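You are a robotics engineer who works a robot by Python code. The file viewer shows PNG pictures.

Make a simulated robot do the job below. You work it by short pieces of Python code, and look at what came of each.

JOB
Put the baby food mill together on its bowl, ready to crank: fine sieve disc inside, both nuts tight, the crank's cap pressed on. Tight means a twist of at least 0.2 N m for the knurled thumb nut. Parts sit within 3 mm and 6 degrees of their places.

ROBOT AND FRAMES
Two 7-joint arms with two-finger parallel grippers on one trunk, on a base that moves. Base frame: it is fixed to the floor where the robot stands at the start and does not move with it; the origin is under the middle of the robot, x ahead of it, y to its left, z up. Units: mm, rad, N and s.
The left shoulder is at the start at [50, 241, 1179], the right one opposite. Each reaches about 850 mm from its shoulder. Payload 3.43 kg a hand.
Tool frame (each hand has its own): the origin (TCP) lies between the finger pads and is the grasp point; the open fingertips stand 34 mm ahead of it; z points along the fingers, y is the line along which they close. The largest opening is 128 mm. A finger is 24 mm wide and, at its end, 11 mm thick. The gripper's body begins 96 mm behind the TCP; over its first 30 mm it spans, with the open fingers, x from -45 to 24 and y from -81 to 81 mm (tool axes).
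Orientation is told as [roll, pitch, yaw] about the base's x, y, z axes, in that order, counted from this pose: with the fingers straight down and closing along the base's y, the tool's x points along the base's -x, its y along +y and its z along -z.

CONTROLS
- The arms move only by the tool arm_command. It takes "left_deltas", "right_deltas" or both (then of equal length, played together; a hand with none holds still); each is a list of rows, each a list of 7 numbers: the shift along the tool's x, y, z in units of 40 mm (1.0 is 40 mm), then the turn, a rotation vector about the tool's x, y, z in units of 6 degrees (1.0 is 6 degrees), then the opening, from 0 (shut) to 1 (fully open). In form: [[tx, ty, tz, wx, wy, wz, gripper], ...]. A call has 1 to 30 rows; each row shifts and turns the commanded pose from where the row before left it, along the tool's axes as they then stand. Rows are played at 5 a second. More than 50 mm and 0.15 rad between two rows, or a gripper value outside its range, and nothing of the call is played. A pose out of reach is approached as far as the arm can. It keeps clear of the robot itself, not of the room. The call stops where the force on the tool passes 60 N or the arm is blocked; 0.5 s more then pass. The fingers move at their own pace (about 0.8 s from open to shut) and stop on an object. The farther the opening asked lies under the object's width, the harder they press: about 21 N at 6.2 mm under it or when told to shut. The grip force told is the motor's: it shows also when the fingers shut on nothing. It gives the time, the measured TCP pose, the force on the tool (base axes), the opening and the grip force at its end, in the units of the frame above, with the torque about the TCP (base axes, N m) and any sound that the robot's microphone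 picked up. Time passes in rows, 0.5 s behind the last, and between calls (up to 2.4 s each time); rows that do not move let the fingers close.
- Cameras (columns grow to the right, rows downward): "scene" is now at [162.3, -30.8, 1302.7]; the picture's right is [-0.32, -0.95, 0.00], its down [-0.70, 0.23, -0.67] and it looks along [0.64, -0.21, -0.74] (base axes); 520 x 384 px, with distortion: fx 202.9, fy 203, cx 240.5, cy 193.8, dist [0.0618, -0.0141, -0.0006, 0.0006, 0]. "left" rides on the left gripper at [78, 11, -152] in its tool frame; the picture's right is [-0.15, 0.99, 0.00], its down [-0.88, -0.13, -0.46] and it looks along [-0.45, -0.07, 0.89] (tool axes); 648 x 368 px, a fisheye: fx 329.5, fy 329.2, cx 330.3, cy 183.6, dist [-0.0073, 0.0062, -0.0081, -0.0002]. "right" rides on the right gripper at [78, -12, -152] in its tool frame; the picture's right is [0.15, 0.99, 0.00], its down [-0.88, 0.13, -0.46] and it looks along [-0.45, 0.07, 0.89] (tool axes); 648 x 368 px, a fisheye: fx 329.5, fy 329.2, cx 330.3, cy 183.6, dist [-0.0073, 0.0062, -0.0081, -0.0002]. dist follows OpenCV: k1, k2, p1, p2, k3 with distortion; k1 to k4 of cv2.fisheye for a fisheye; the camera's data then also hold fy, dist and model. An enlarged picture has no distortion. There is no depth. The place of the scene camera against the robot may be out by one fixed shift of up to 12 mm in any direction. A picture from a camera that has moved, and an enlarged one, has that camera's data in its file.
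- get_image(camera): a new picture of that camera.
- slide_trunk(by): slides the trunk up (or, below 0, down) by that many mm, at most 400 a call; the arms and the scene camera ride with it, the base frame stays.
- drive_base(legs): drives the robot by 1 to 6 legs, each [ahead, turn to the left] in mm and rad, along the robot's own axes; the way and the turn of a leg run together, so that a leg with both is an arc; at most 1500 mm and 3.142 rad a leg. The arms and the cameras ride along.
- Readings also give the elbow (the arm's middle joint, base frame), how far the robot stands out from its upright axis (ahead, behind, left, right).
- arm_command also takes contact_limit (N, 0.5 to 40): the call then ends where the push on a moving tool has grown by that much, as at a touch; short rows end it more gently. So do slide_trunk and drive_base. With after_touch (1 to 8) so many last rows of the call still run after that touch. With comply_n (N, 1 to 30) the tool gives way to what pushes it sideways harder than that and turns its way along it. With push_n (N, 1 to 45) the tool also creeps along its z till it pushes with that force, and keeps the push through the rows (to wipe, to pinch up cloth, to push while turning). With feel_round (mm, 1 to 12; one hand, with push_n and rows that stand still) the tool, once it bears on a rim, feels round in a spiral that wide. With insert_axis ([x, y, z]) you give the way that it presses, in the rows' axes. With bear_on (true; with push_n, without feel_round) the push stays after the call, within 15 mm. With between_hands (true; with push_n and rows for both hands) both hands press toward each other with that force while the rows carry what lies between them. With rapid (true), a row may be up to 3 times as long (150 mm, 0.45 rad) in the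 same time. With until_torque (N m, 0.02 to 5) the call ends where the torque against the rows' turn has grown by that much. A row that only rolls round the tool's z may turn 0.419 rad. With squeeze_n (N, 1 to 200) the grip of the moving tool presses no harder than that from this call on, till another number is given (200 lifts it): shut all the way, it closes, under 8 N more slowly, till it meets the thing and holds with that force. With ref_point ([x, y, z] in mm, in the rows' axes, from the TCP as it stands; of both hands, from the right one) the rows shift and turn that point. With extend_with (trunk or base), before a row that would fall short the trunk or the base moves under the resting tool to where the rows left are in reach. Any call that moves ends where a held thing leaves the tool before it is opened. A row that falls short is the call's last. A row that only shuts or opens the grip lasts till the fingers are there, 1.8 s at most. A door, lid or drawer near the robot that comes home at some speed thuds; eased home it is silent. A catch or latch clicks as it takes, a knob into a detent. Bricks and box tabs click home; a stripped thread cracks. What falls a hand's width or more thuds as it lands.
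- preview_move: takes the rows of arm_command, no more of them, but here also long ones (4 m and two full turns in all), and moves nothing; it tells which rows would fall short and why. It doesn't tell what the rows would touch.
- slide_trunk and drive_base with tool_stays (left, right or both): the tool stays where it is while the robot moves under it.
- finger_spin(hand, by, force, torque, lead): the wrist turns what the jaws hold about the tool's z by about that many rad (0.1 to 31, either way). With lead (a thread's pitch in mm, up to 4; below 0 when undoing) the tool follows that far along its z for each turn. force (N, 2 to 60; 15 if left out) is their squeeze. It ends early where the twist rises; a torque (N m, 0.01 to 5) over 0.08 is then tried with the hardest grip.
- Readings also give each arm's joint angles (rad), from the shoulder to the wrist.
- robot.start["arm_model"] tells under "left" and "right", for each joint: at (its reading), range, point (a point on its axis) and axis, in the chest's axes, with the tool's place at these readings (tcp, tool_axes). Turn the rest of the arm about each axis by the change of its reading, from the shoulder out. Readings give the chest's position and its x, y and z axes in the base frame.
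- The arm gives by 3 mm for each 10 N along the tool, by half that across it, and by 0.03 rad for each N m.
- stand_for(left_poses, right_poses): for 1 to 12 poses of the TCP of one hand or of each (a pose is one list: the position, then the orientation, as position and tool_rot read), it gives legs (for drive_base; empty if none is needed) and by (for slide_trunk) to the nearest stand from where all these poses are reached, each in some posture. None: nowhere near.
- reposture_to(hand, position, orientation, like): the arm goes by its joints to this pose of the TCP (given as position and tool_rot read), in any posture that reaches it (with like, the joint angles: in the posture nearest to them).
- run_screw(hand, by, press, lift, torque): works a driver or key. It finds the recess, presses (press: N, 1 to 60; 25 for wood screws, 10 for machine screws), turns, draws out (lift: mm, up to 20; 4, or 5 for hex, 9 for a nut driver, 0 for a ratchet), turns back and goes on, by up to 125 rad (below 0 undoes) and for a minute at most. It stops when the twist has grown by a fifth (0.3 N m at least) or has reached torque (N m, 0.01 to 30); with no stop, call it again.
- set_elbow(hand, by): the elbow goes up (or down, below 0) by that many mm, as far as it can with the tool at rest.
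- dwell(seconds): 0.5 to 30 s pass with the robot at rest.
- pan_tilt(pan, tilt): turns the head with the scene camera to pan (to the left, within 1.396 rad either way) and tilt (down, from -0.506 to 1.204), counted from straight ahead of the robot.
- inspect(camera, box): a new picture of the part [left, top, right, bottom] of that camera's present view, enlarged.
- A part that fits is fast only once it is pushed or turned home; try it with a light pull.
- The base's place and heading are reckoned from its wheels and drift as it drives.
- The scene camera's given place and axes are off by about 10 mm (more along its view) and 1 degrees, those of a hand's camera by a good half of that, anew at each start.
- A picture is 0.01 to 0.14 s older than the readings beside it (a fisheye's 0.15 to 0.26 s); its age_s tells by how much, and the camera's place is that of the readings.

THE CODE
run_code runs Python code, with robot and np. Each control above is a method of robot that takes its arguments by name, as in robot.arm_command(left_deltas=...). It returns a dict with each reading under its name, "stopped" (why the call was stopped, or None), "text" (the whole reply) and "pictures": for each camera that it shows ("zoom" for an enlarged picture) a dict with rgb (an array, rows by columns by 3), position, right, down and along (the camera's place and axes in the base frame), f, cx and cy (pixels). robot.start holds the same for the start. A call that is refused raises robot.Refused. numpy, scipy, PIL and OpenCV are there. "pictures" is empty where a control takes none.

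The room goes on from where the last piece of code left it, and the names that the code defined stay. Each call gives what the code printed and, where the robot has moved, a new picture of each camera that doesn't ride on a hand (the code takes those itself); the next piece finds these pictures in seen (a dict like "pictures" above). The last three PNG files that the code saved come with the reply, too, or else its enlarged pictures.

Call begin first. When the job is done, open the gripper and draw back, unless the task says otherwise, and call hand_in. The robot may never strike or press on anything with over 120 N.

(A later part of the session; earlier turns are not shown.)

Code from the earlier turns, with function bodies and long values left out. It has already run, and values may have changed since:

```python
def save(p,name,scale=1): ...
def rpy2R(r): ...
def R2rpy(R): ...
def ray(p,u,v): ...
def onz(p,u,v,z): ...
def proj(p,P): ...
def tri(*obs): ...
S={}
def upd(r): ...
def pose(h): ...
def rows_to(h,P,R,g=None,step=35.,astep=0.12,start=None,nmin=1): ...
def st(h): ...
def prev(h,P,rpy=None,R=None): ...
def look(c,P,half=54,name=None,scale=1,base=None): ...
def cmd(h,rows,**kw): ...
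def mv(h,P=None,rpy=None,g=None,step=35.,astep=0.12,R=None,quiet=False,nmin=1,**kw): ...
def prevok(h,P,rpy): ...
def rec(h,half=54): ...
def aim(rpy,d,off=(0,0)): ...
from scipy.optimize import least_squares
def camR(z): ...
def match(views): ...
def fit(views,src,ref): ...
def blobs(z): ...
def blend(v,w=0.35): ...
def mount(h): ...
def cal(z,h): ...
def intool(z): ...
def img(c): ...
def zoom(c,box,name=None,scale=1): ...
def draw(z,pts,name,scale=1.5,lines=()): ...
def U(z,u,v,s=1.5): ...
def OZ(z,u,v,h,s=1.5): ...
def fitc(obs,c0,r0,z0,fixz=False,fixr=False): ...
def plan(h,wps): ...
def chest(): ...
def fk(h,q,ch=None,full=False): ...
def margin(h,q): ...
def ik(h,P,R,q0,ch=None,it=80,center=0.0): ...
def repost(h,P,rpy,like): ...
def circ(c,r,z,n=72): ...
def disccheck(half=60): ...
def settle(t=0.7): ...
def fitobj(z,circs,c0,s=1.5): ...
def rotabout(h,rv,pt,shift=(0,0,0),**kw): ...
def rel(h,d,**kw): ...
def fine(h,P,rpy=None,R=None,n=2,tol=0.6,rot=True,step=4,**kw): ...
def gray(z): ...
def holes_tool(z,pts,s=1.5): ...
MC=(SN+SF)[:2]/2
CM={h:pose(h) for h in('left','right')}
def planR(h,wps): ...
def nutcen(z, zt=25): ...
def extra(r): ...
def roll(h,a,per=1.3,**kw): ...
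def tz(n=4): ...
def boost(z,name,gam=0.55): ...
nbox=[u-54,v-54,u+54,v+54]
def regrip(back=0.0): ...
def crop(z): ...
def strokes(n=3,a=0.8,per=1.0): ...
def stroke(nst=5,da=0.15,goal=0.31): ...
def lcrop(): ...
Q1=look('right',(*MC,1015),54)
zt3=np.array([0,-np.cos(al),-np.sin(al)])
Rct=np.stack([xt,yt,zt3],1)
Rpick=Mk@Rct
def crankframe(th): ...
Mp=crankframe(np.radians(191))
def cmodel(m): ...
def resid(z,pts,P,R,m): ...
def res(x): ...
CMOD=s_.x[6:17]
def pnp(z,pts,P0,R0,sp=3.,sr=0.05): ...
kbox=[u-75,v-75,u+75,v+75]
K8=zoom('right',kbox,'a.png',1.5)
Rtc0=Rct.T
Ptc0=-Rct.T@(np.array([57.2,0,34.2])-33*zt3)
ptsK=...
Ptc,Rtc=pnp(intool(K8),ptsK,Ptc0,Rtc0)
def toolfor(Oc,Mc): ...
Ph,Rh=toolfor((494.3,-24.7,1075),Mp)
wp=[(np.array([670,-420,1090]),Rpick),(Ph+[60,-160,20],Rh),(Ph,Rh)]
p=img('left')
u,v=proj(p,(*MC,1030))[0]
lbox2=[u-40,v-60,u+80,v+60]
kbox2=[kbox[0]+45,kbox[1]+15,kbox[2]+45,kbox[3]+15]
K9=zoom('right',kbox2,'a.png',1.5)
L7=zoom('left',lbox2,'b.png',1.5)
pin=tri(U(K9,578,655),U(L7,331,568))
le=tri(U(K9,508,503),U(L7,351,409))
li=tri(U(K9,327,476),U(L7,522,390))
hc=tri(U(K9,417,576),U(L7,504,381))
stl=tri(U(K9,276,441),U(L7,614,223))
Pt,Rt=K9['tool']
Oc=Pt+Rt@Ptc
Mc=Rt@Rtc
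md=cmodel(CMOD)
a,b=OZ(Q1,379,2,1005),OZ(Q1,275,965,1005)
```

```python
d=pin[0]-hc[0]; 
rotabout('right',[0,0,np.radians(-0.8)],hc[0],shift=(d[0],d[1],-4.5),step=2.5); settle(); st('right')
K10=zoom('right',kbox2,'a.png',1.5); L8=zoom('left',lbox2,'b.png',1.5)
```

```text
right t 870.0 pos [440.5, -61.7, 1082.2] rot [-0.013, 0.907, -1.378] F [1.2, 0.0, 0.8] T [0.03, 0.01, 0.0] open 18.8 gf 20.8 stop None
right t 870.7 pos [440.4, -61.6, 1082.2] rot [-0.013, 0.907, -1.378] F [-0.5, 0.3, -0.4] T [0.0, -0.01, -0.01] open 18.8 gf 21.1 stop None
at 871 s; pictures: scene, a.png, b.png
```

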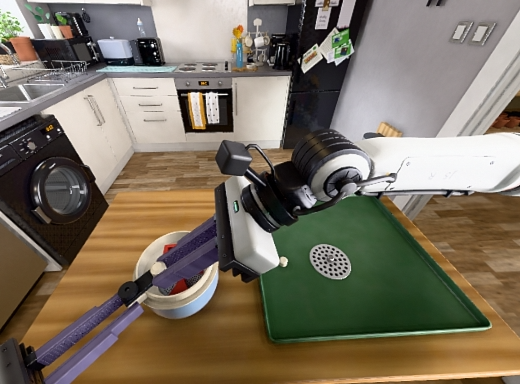

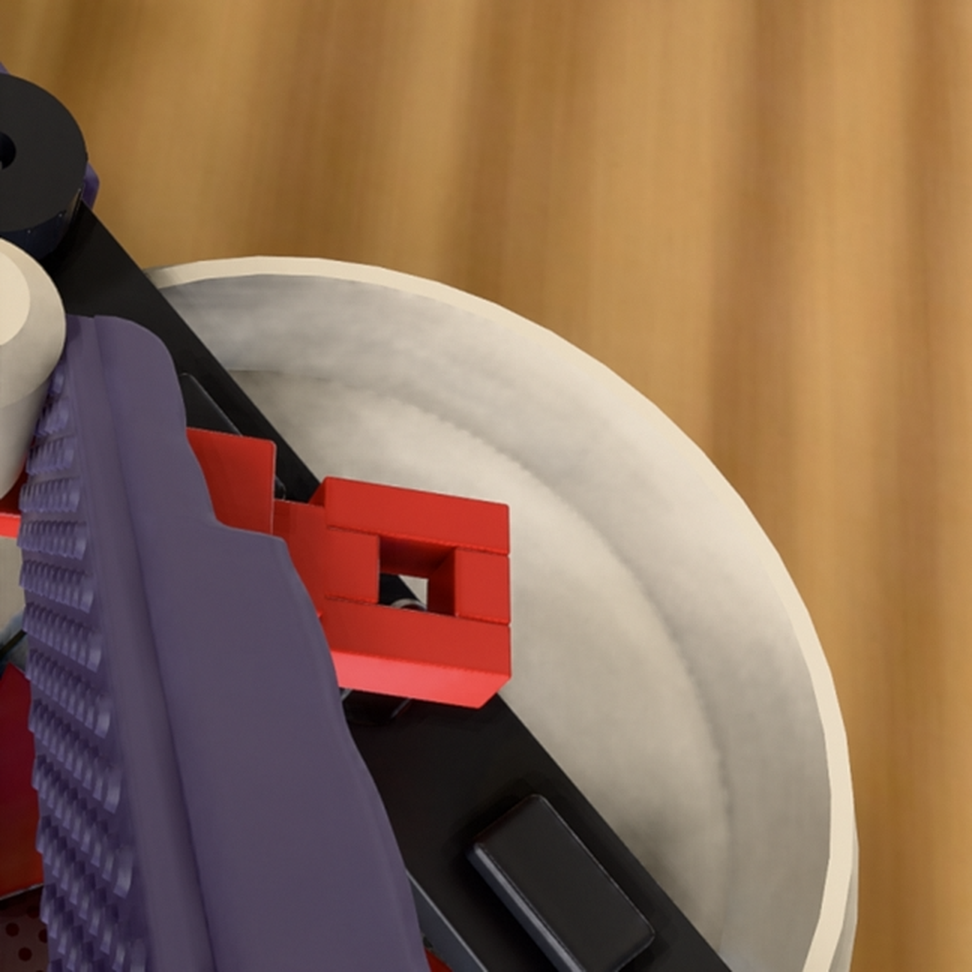

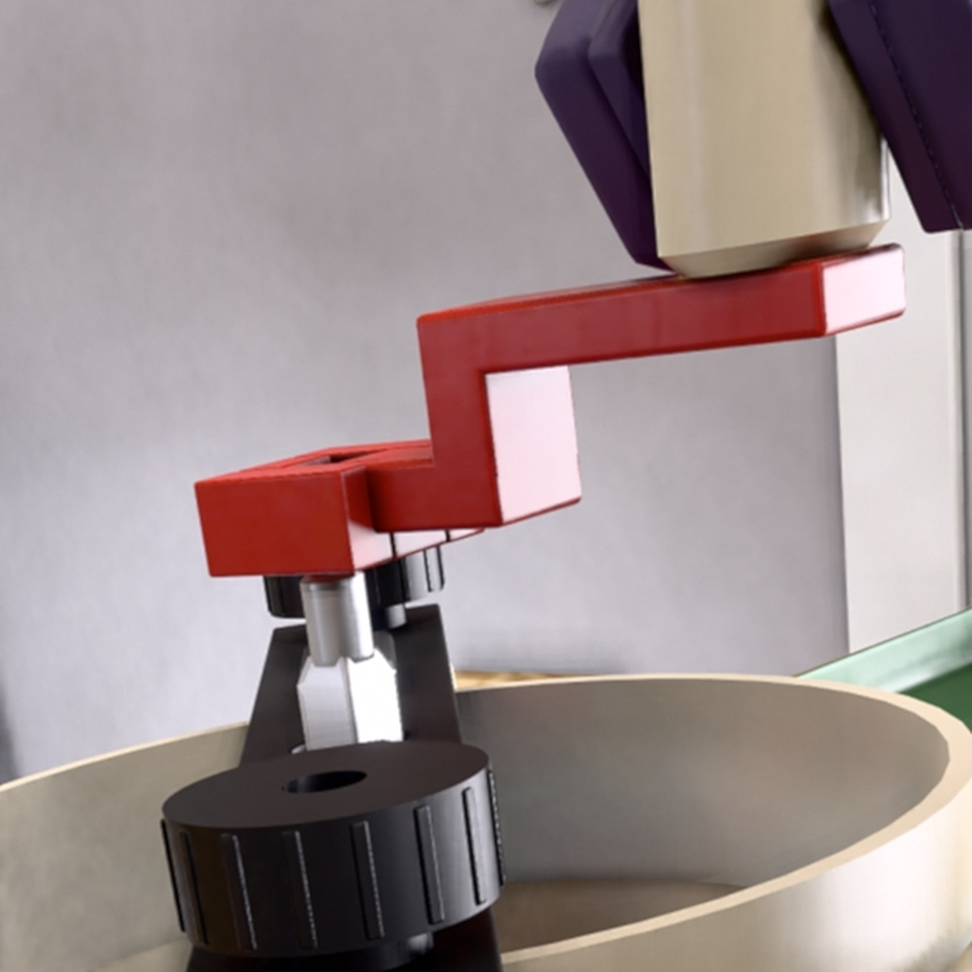

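```python
def hubstate(K,L,rib,lcorner):
    sh=OZ(K9,692,824,1009)-OZ(K,*rib,1009)      # removes the pose noise of this picture
    K=dict(K); K['position']=K['position']+sh
    c,e=tri(U(K,508,503),U(L,*lcorner)); c=c+(hc[0]-le[0]); 
    print('shift',sh,'hole',c,e,'to pin',pin[0]-c); return pin[0]-c
d=hubstate(K10,L8,(537,795),(195,483))
rel('right',(d[0],d[1],-1),nmin=3); settle()
K10=zoom('right',kbox2,'a.png',1.5); L8=zoom('left',lbox2,'b.png',1.5)
```

```text
shift [1.182 0.551 0.   ] hole [ 491.394  -24.374 1038.214] [0.4, 0.4] to pin [  3.017   0.252 -11.393]
right t 871.5 pos [444.6, -60.6, 1081.3] rot [-0.013, 0.907, -1.378] F [0.3, 0.3, -0.1] T [0.01, -0.02, 0.02] open 18.8 gf 20.9 stop None
at 872 s; pictures: scene, a.png, b.png
```

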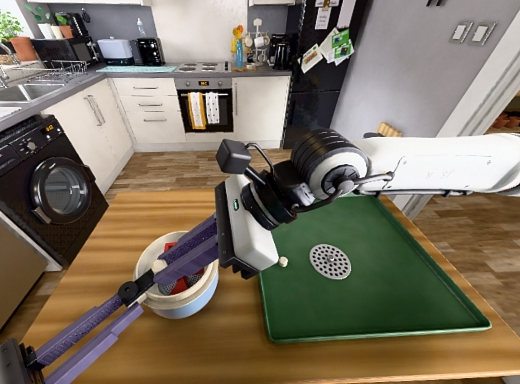

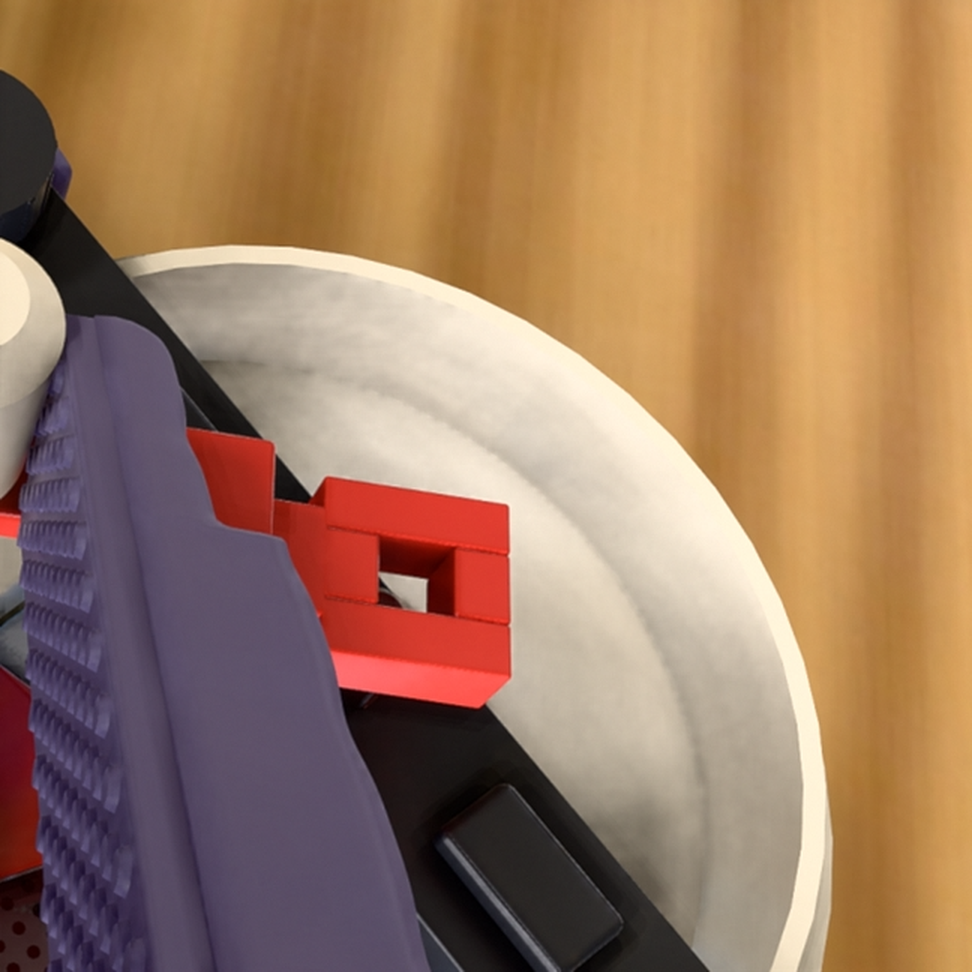

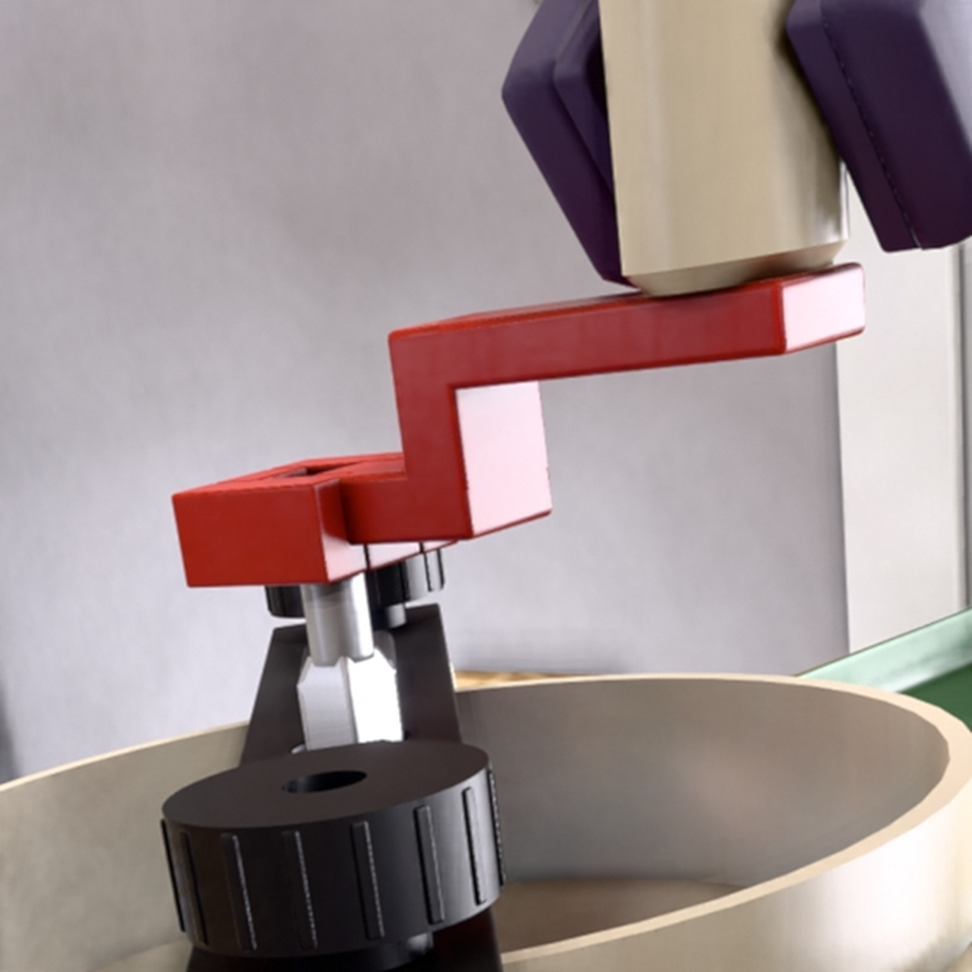

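```python
d=hubstate(K10,L8,(505,784),(173,495))
dd=d[:2]*0.7 if np.hypot(*d[:2])>0.6 else np.zeros(2)
r=rel('right',(dd[0],dd[1],-7),step=0.8,contact_limit=2.5); settle(); st('right')
K10=zoom('right',kbox2,'a.png',1.5); L8=zoom('left',lbox2,'b.png',1.5)
```

```text
shift [0.767 0.407 0.   ] hole [ 495.904  -24.031 1037.023] [0.4, 0.4] to pin [ -1.494  -0.091 -10.202]
right t 874.3 pos [446.5, -61.7, 1074.0] rot [-0.013, 0.907, -1.378] F [-0.1, 0.1, -0.3] T [0.03, 0.0, -0.02] open 18.8 gf 20.9 stop None
right t 875.0 pos [446.5, -61.7, 1074.0] rot [-0.013, 0.907, -1.378] F [-0.4, -0.2, 0.0] T [0.01, -0.02, 0.0] open 18.8 gf 20.9 stop None
at 875 s; pictures: scene, a.png, b.png
```

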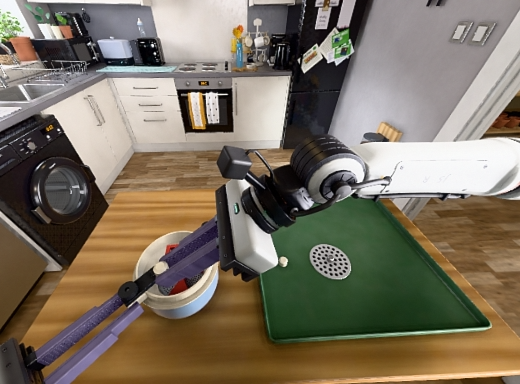

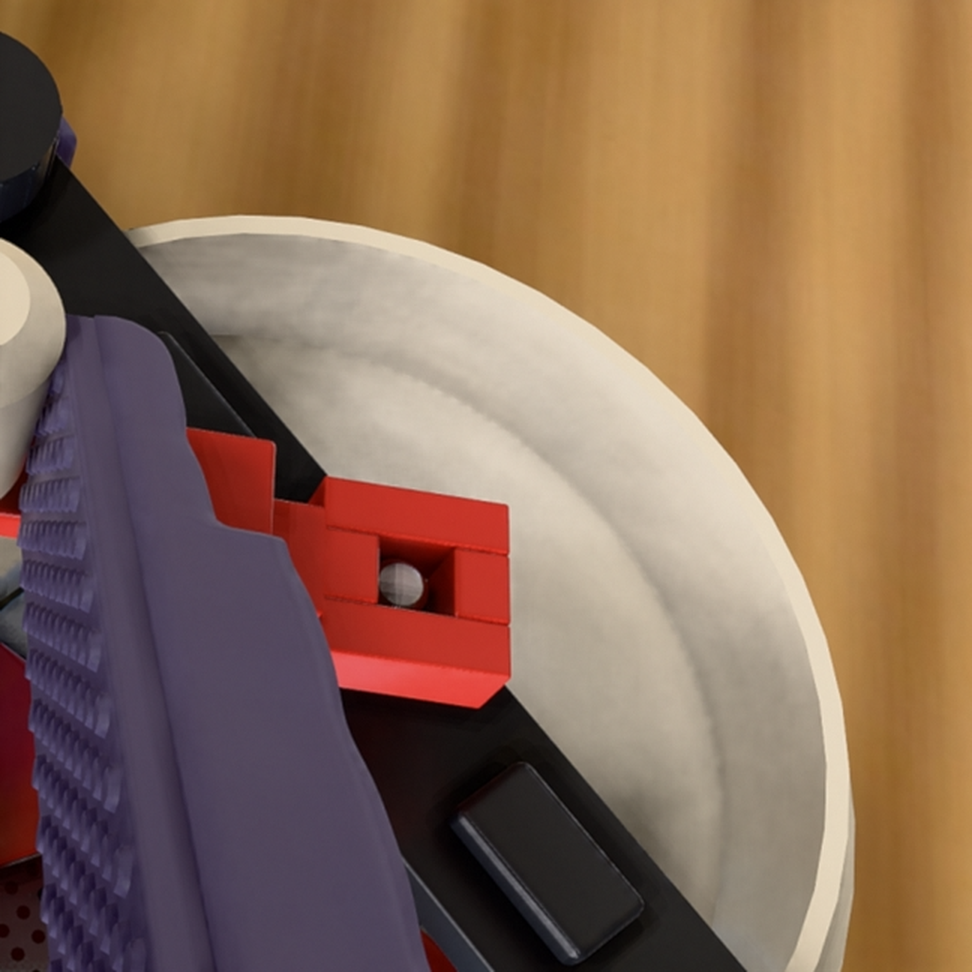

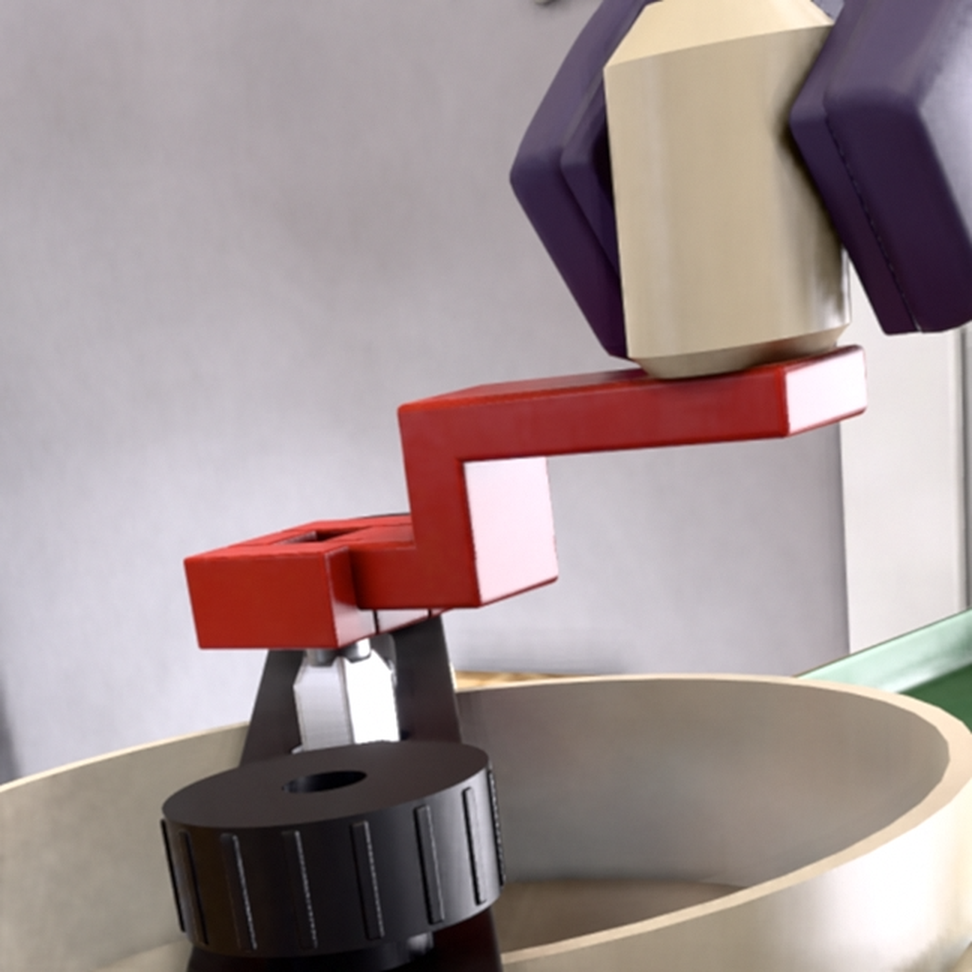

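```python
rel('right',Mp[:,0]*0.7-Mp[:,1]*0.3,nmin=2,quiet=True)
r=rel('right',(0,0,-18),step=0.7,contact_limit=3.5); settle(); st('right')
K10=zoom('right',kbox2,'a.png',1.5); L8=zoom('left',lbox2,'b.png',1.5)
```

```text
(resync)
right t 880.9 pos [442.9, -60.8, 1060.7] rot [-0.004, 0.91, -1.372] F [-0.9, -0.4, 0.3] T [0.01, -0.04, -0.06] open 18.8 gf 21.8 stop stopped in row 24 (right hand): the force on the tool changed by as much as was asked; the commanded pose now lies on the row's line, as far along as the tool got
ERR 8.1 t: 880.9
 ... head pan, tilt: [-0.201, 0.702]
stopped in row 24 (right hand): the force on the tool changed by as much as was asked; the commanded pose now lies on the row's line, as far along as the tool got
right t 881.6 pos [442.5, -60.4, 1061.1] rot [-0.015, 0.913, -1.381] F [1.0, -0.7, 0.8] T [0.07, -0.05, -0.06] open 18.8 gf 21.2 stop None
at 882 s; pictures: scene, a.png, b.png
```

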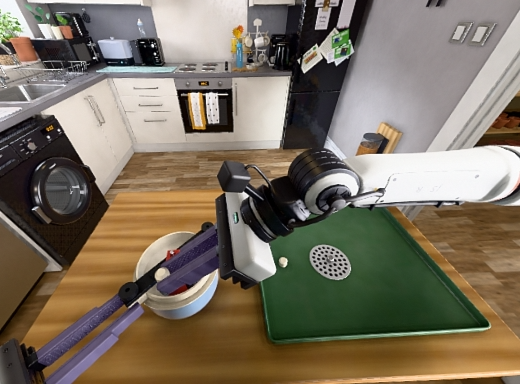

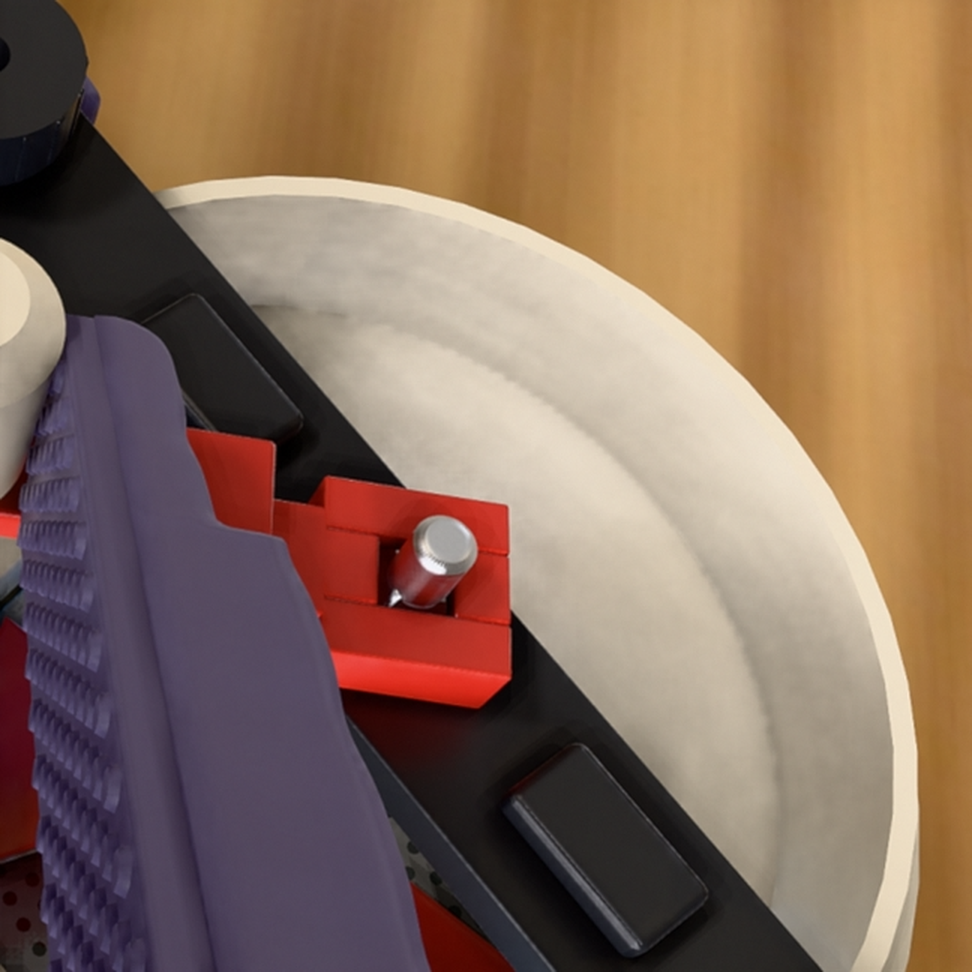

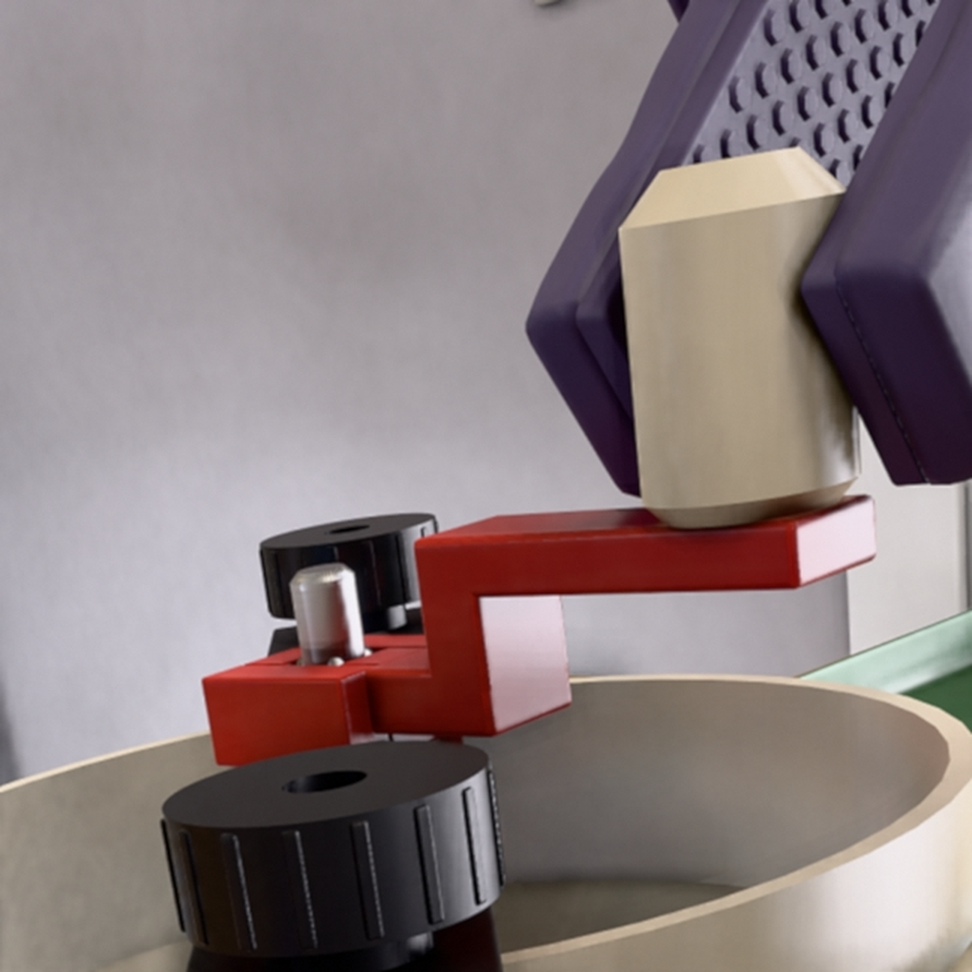

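```python
mv('right',g=0.22,nmin=4,quiet=True); settle(0.5)
L8=zoom('left',lbox2,'b.png',1.5)
R=CM['right'][1]; rel('right',-R[:,2]*45+np.array([0,0,15]),step=3); settle()
L9=zoom('left',lbox2,'c.png',1.5)
K11=look('right',(480,-27,1020),70,'a.png',1.5)
```

```text
right t 887.7 pos [451.2, -96.7, 1103.7] rot [-0.013, 0.911, -1.381] F [0.1, -0.5, 1.0] T [-0.01, 0.01, 0.01] open 27.6 gf 0.1 stop None
at 888 s; pictures: scene, b.png, c.png, a.png
```

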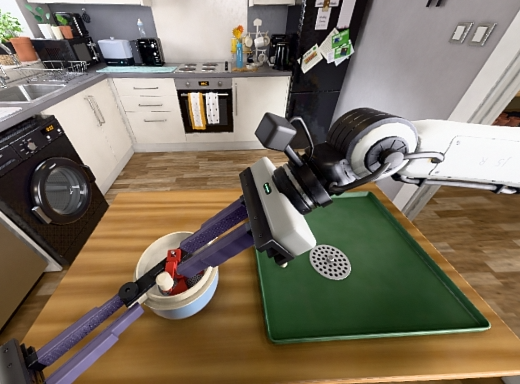

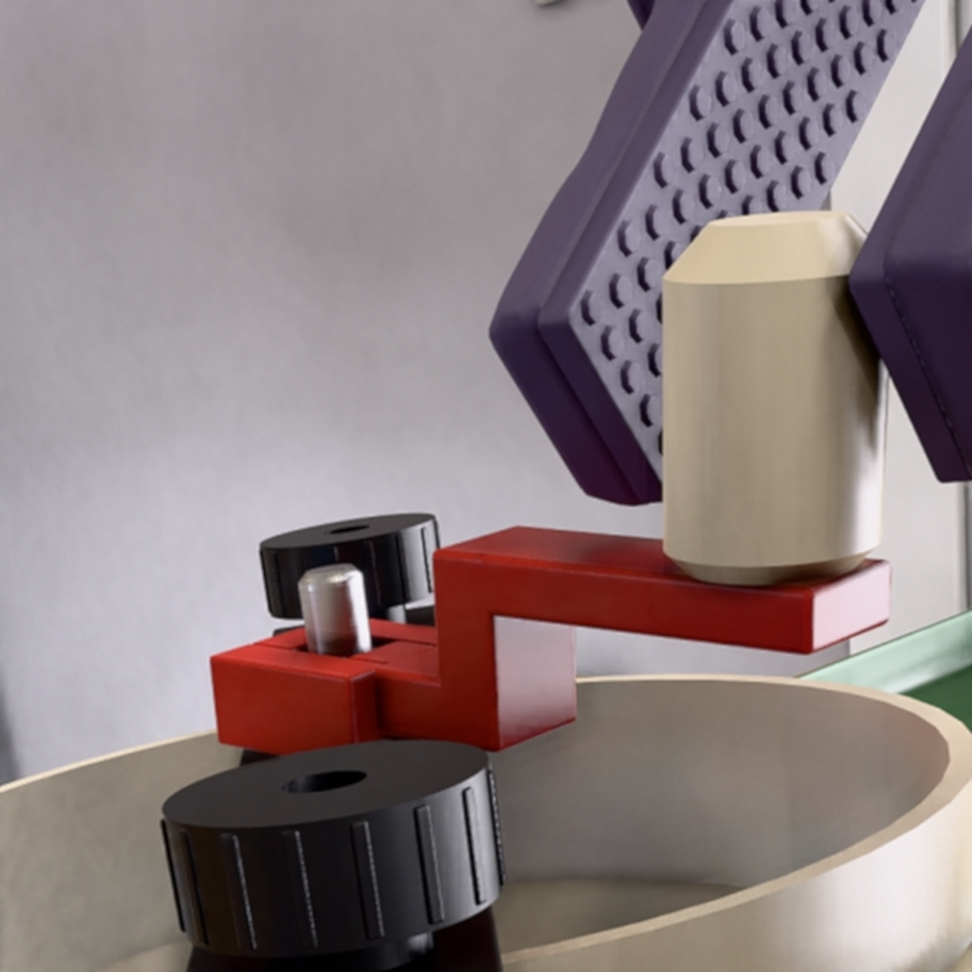

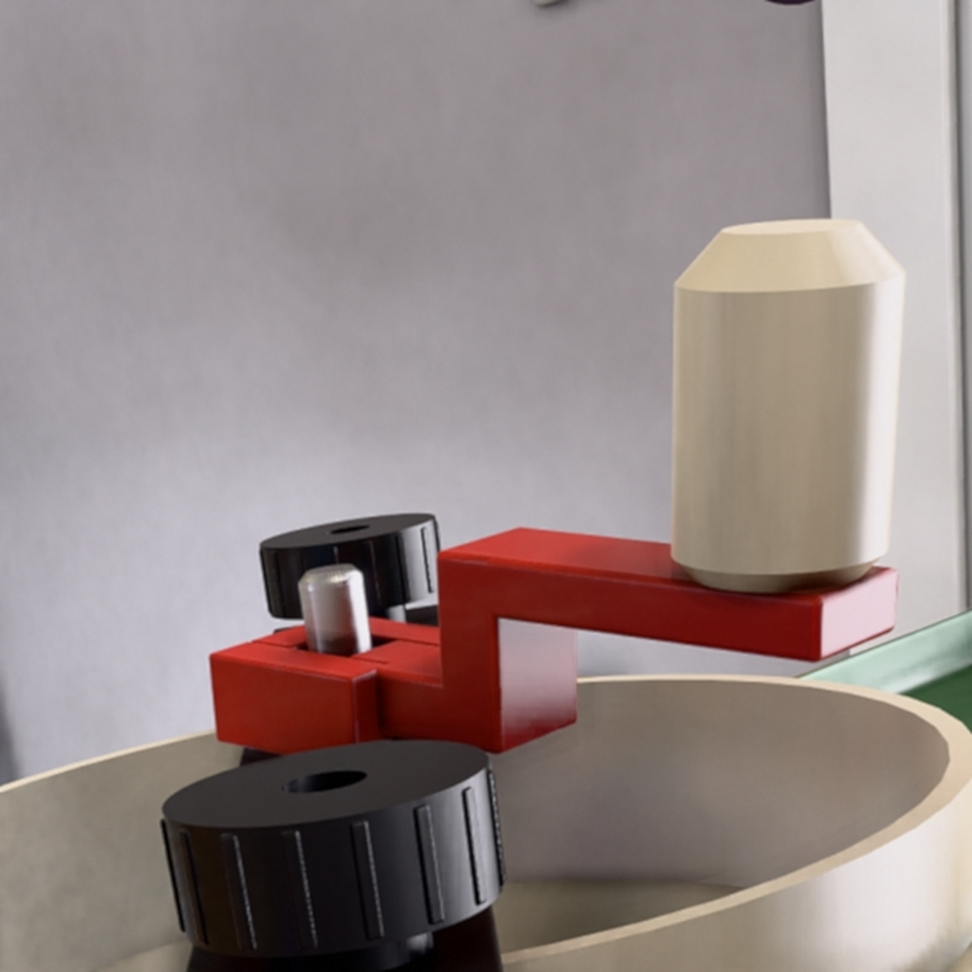

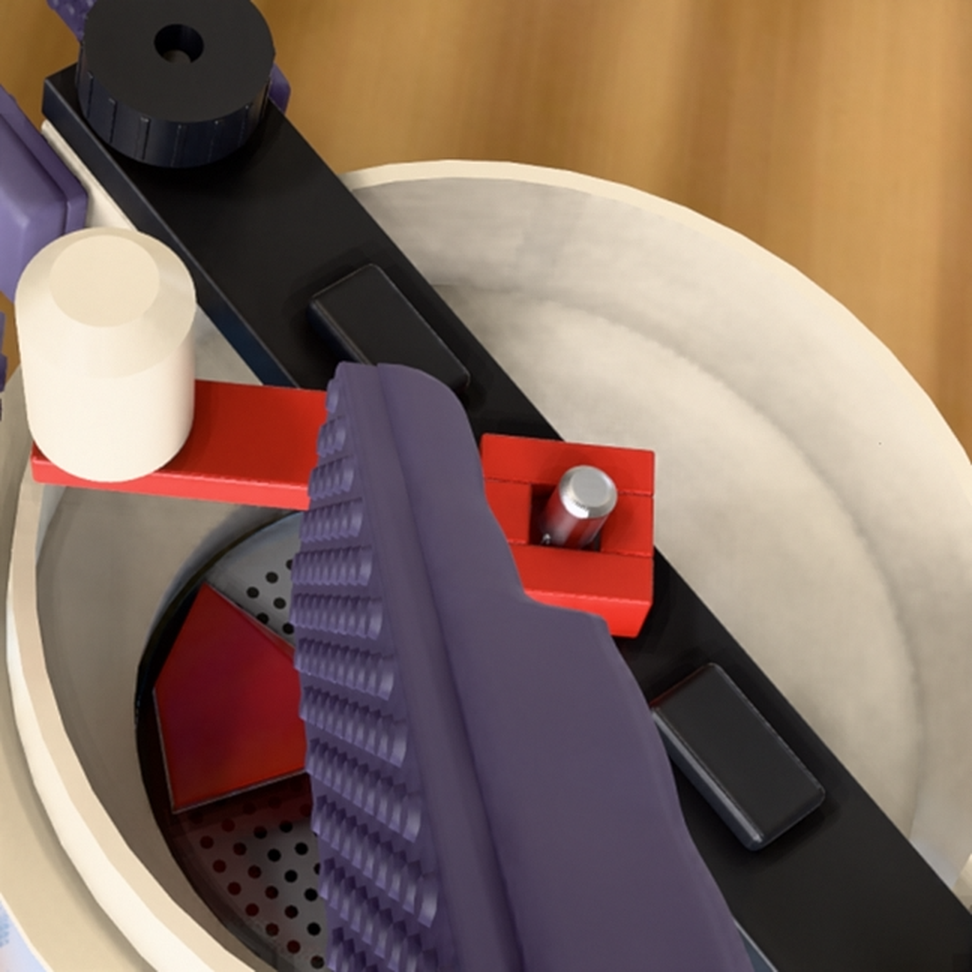

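```python
CP=np.array([569,-248.])
print(planR('right',[((480,-150,1140),CM['right'][1]),((*CP,1080),rpy2R([0,0,-0.07])),((*CP,926),rpy2R([0,0,-0.07]))]))
mv('right',(480,-150,1140),step=12,quiet=True)
mv('right',(*CP,1060),[0,0,-0.07],g=0.3,step=15,astep=0.08)
mv('right',(*CP,965),[0,0,-0.07],step=6); settle(); st('right')
C1=look('right',(*CP,900),54); draw(C1,[(*C1['tool'][0][:2],905)],'a.png')
look('scene',(*CP,900),22,'c.png',2)
```

```text
every row is in reach
right t 894.6 pos [570.9, -248.8, 1060.2] rot [0.001, 0.011, -0.063] F [0.1, 0.6, -0.5] T [0.02, 0.01, 0.02] open 38.6 gf 0.0 stop None
right t 898.0 pos [568.6, -247.6, 966.1] rot [0.001, 0.013, -0.065] F [-0.5, -0.3, -1.1] T [0.02, -0.02, 0.05] open 38.6 gf 0.0 stop None
right t 898.7 pos [569.3, -248.9, 966.3] rot [0.001, 0.011, -0.065] F [-0.2, -0.7, -0.3] T [-0.01, -0.04, -0.02] open 38.6 gf 0.0 stop None
at 899 s; pictures: scene, a.png, c.png
```

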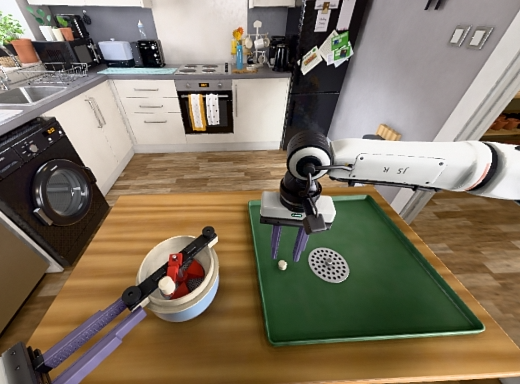

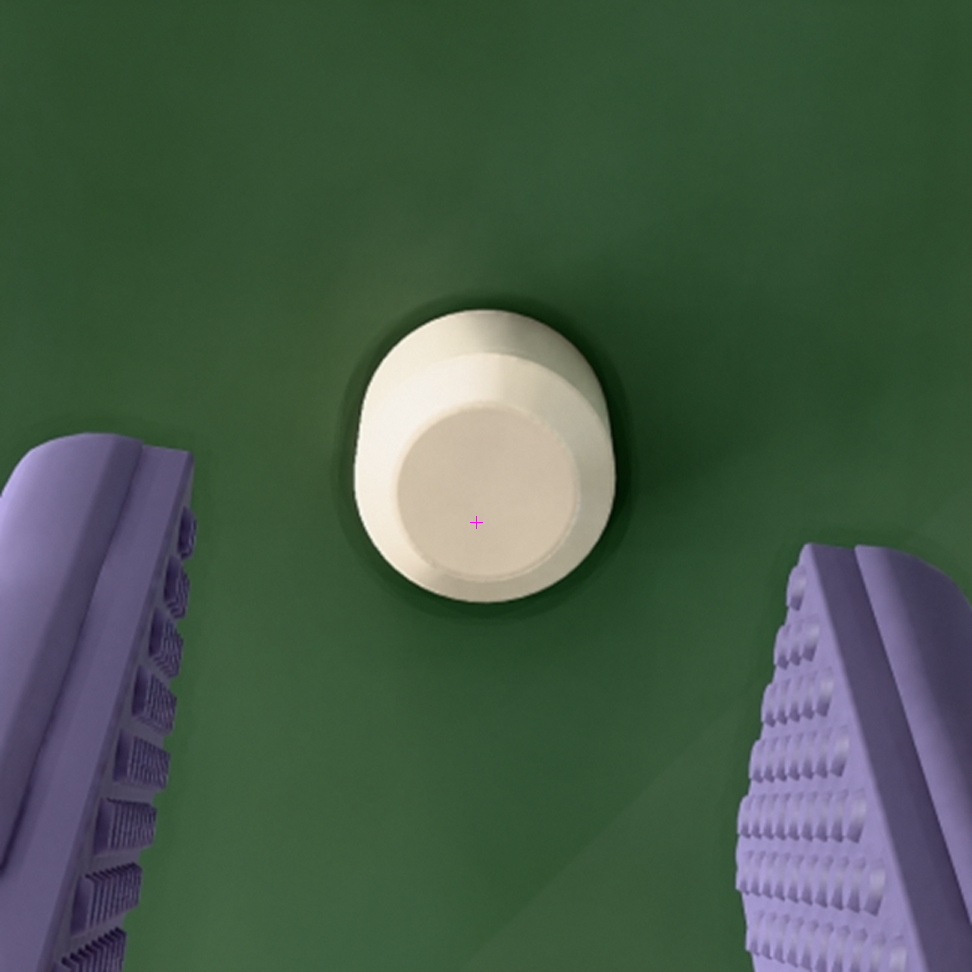

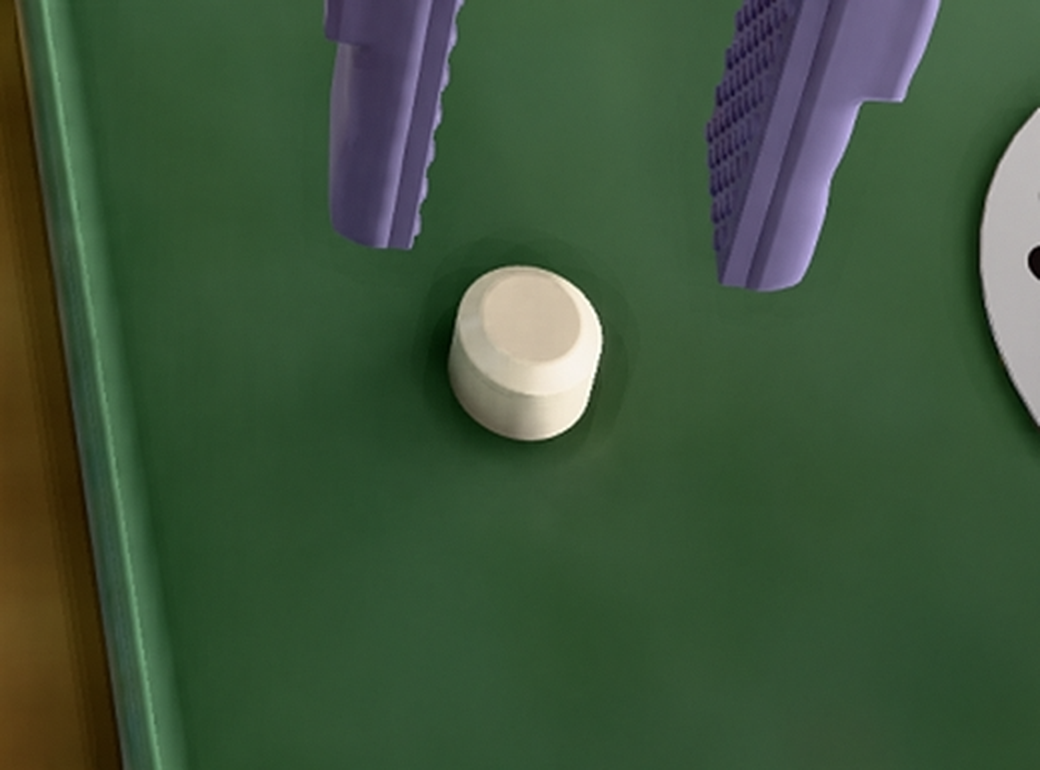

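```python
def capfit(z,base,sh,top,z0,c0):
    def res(x):
        return [np.linalg.norm(OZ(z,u,v,z0)[:2]-x[:2])-x[2] for u,v in base]+[np.linalg.norm(OZ(z,u,v,z0+x[3])[:2]-x[:2])-x[2] for u,v in sh]+list(OZ(z,*top,z0+x[4])[:2]-x[:2])
    s_=least_squares(res,[*c0,10,12,15]); return s_.x,np.abs(s_.fun).max()
cf=capfit(C1,[(484,309),(410,333),(560,335)],[(486,353),(486,602),(354,480),(616,478),(390,562),(580,563)],(486,492),888.8,CP); print(cf)
d=cf[0][:2]-C1['tool'][0][:2]
Rm=C1['tool'][1]; dR=rpy2R([0,0,-0.07])@Rm.T
mv('right',CM['right'][0]+[d[0],d[1],-20],R=dR@CM['right'][1],step=3); settle(0.5)
r=rel('right',(0,0,-26),step=1.5,contact_limit=3); settle(0.5); st('right')
C2=zoom('right',nbox); h1_,h2_=cf[0][3],cf[0][4]; rc=cf[0][2]
draw(intool(C2),[(0,0,34-h2_)],'a.png',lines=[circ((0,0),rc,34),circ((0,0),rc,34-h1_)])
```

```text
(array([ 566.946, -248.119,   10.03 ,   11.922,   14.742]), np.float64(0.08155254505531317))
right t 900.4 pos [569.4, -246.5, 945.0] rot [-0.002, -0.004, -0.067] F [-0.6, -0.1, -0.4] T [0.05, 0.01, 0.0] open 38.6 gf 0.0 stop None
(resync)
right t 905.1 pos [568.0, -247.2, 923.8] rot [-0.002, -0.004, -0.067] F [0.0, -0.5, 0.2] T [0.04, 0.01, 0.01] open 38.6 gf 0.1 stop stopped in row 18 (right hand): the force on the tool changed by as much as was asked; the commanded pose now lies on the row's line, as far along as the tool got
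ERR 4.9 t: 905.1
 ... head pan, tilt: [-0.201, 0.702]
stopped in row 18 (right hand): the force on the tool changed by as much as was asked; the commanded pose now lies on the row's line, as far along as the tool got
right t 905.6 pos [568.0, -247.2, 923.8] rot [-0.002, -0.005, -0.067] F [-0.2, 0.1, 0.0] T [0.05, -0.01, 0.02] open 38.6 gf 0.0 stop None
at 906 s; pictures: scene, a.png
```

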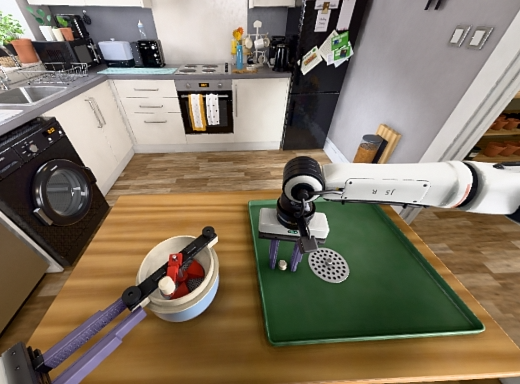

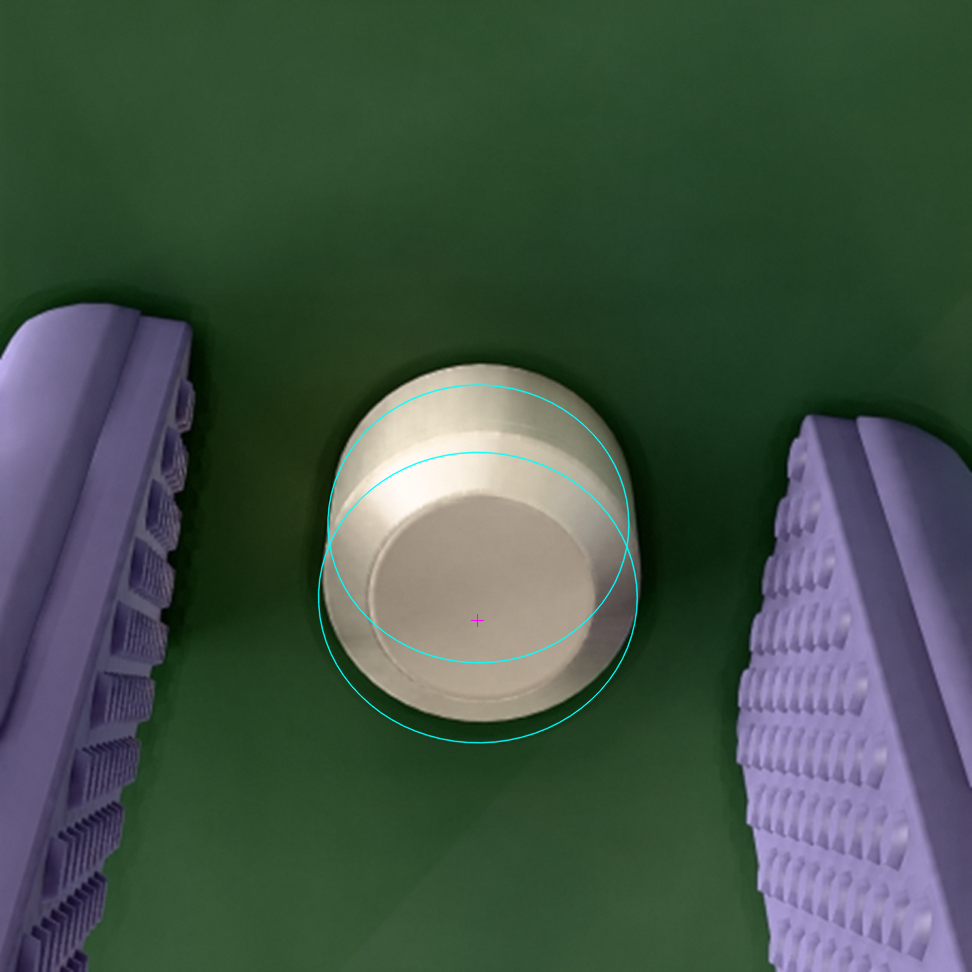

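```python
R=pose('right')[1]; rel('right',R@np.array([1.4,0.2,-2.5]),nmin=2,quiet=True); settle(0.5)
mv('right',g=0.18,nmin=3,quiet=True)
mv('right',g=0,nmin=6); settle(0.5)
rel('right',(0,0,40),step=5,quiet=True)
PN=np.array([494.4,-24.1]); Rc_=rpy2R([0,0,-0.07]); Pw=PN-Rc_[:2,0]*18
mv('right',(565,-240,1120),step=20,quiet=True)
mv('right',(*Pw,1120),[0,0,-0.07],step=20)
mv('right',(*Pw,1074),[0,0,-0.07],step=3,contact_limit=4); settle(); st('right')
cbox=[nbox[0],nbox[1]-15,nbox[2],nbox[3]-15]
C3=zoom('right',cbox,'a.png',1.5); L10=zoom('left',lbox2,'b.png',1.5)
look('scene',(*PN,1030),30,'c.png',2)
```

```text
right t 909.7 pos [567.7, -247.4, 926.2] rot [-0.002, -0.005, -0.067] F [0.9, -0.4, -0.4] T [-0.02, -0.01, 0.03] open 18.7 gf 21.1 stop None
right t 917.1 pos [514.3, -26.4, 1117.5] rot [0.003, -0.003, -0.076] F [-0.7, -0.1, -0.1] T [0.01, -0.02, -0.01] open 18.7 gf 20.9 stop None
right t 920.6 pos [513.3, -27.2, 1073.2] rot [0.003, -0.005, -0.076] F [-0.2, 0.0, -0.3] T [0.0, -0.04, 0.0] open 18.7 gf 20.9 stop None
right t 921.3 pos [513.2, -27.2, 1073.2] rot [0.003, -0.003, -0.074] F [0.3, -0.1, -0.2] T [-0.04, -0.02, -0.01] open 18.7 gf 21.1 stop None
at 921 s; pictures: scene, a.png, b.png, c.png
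```

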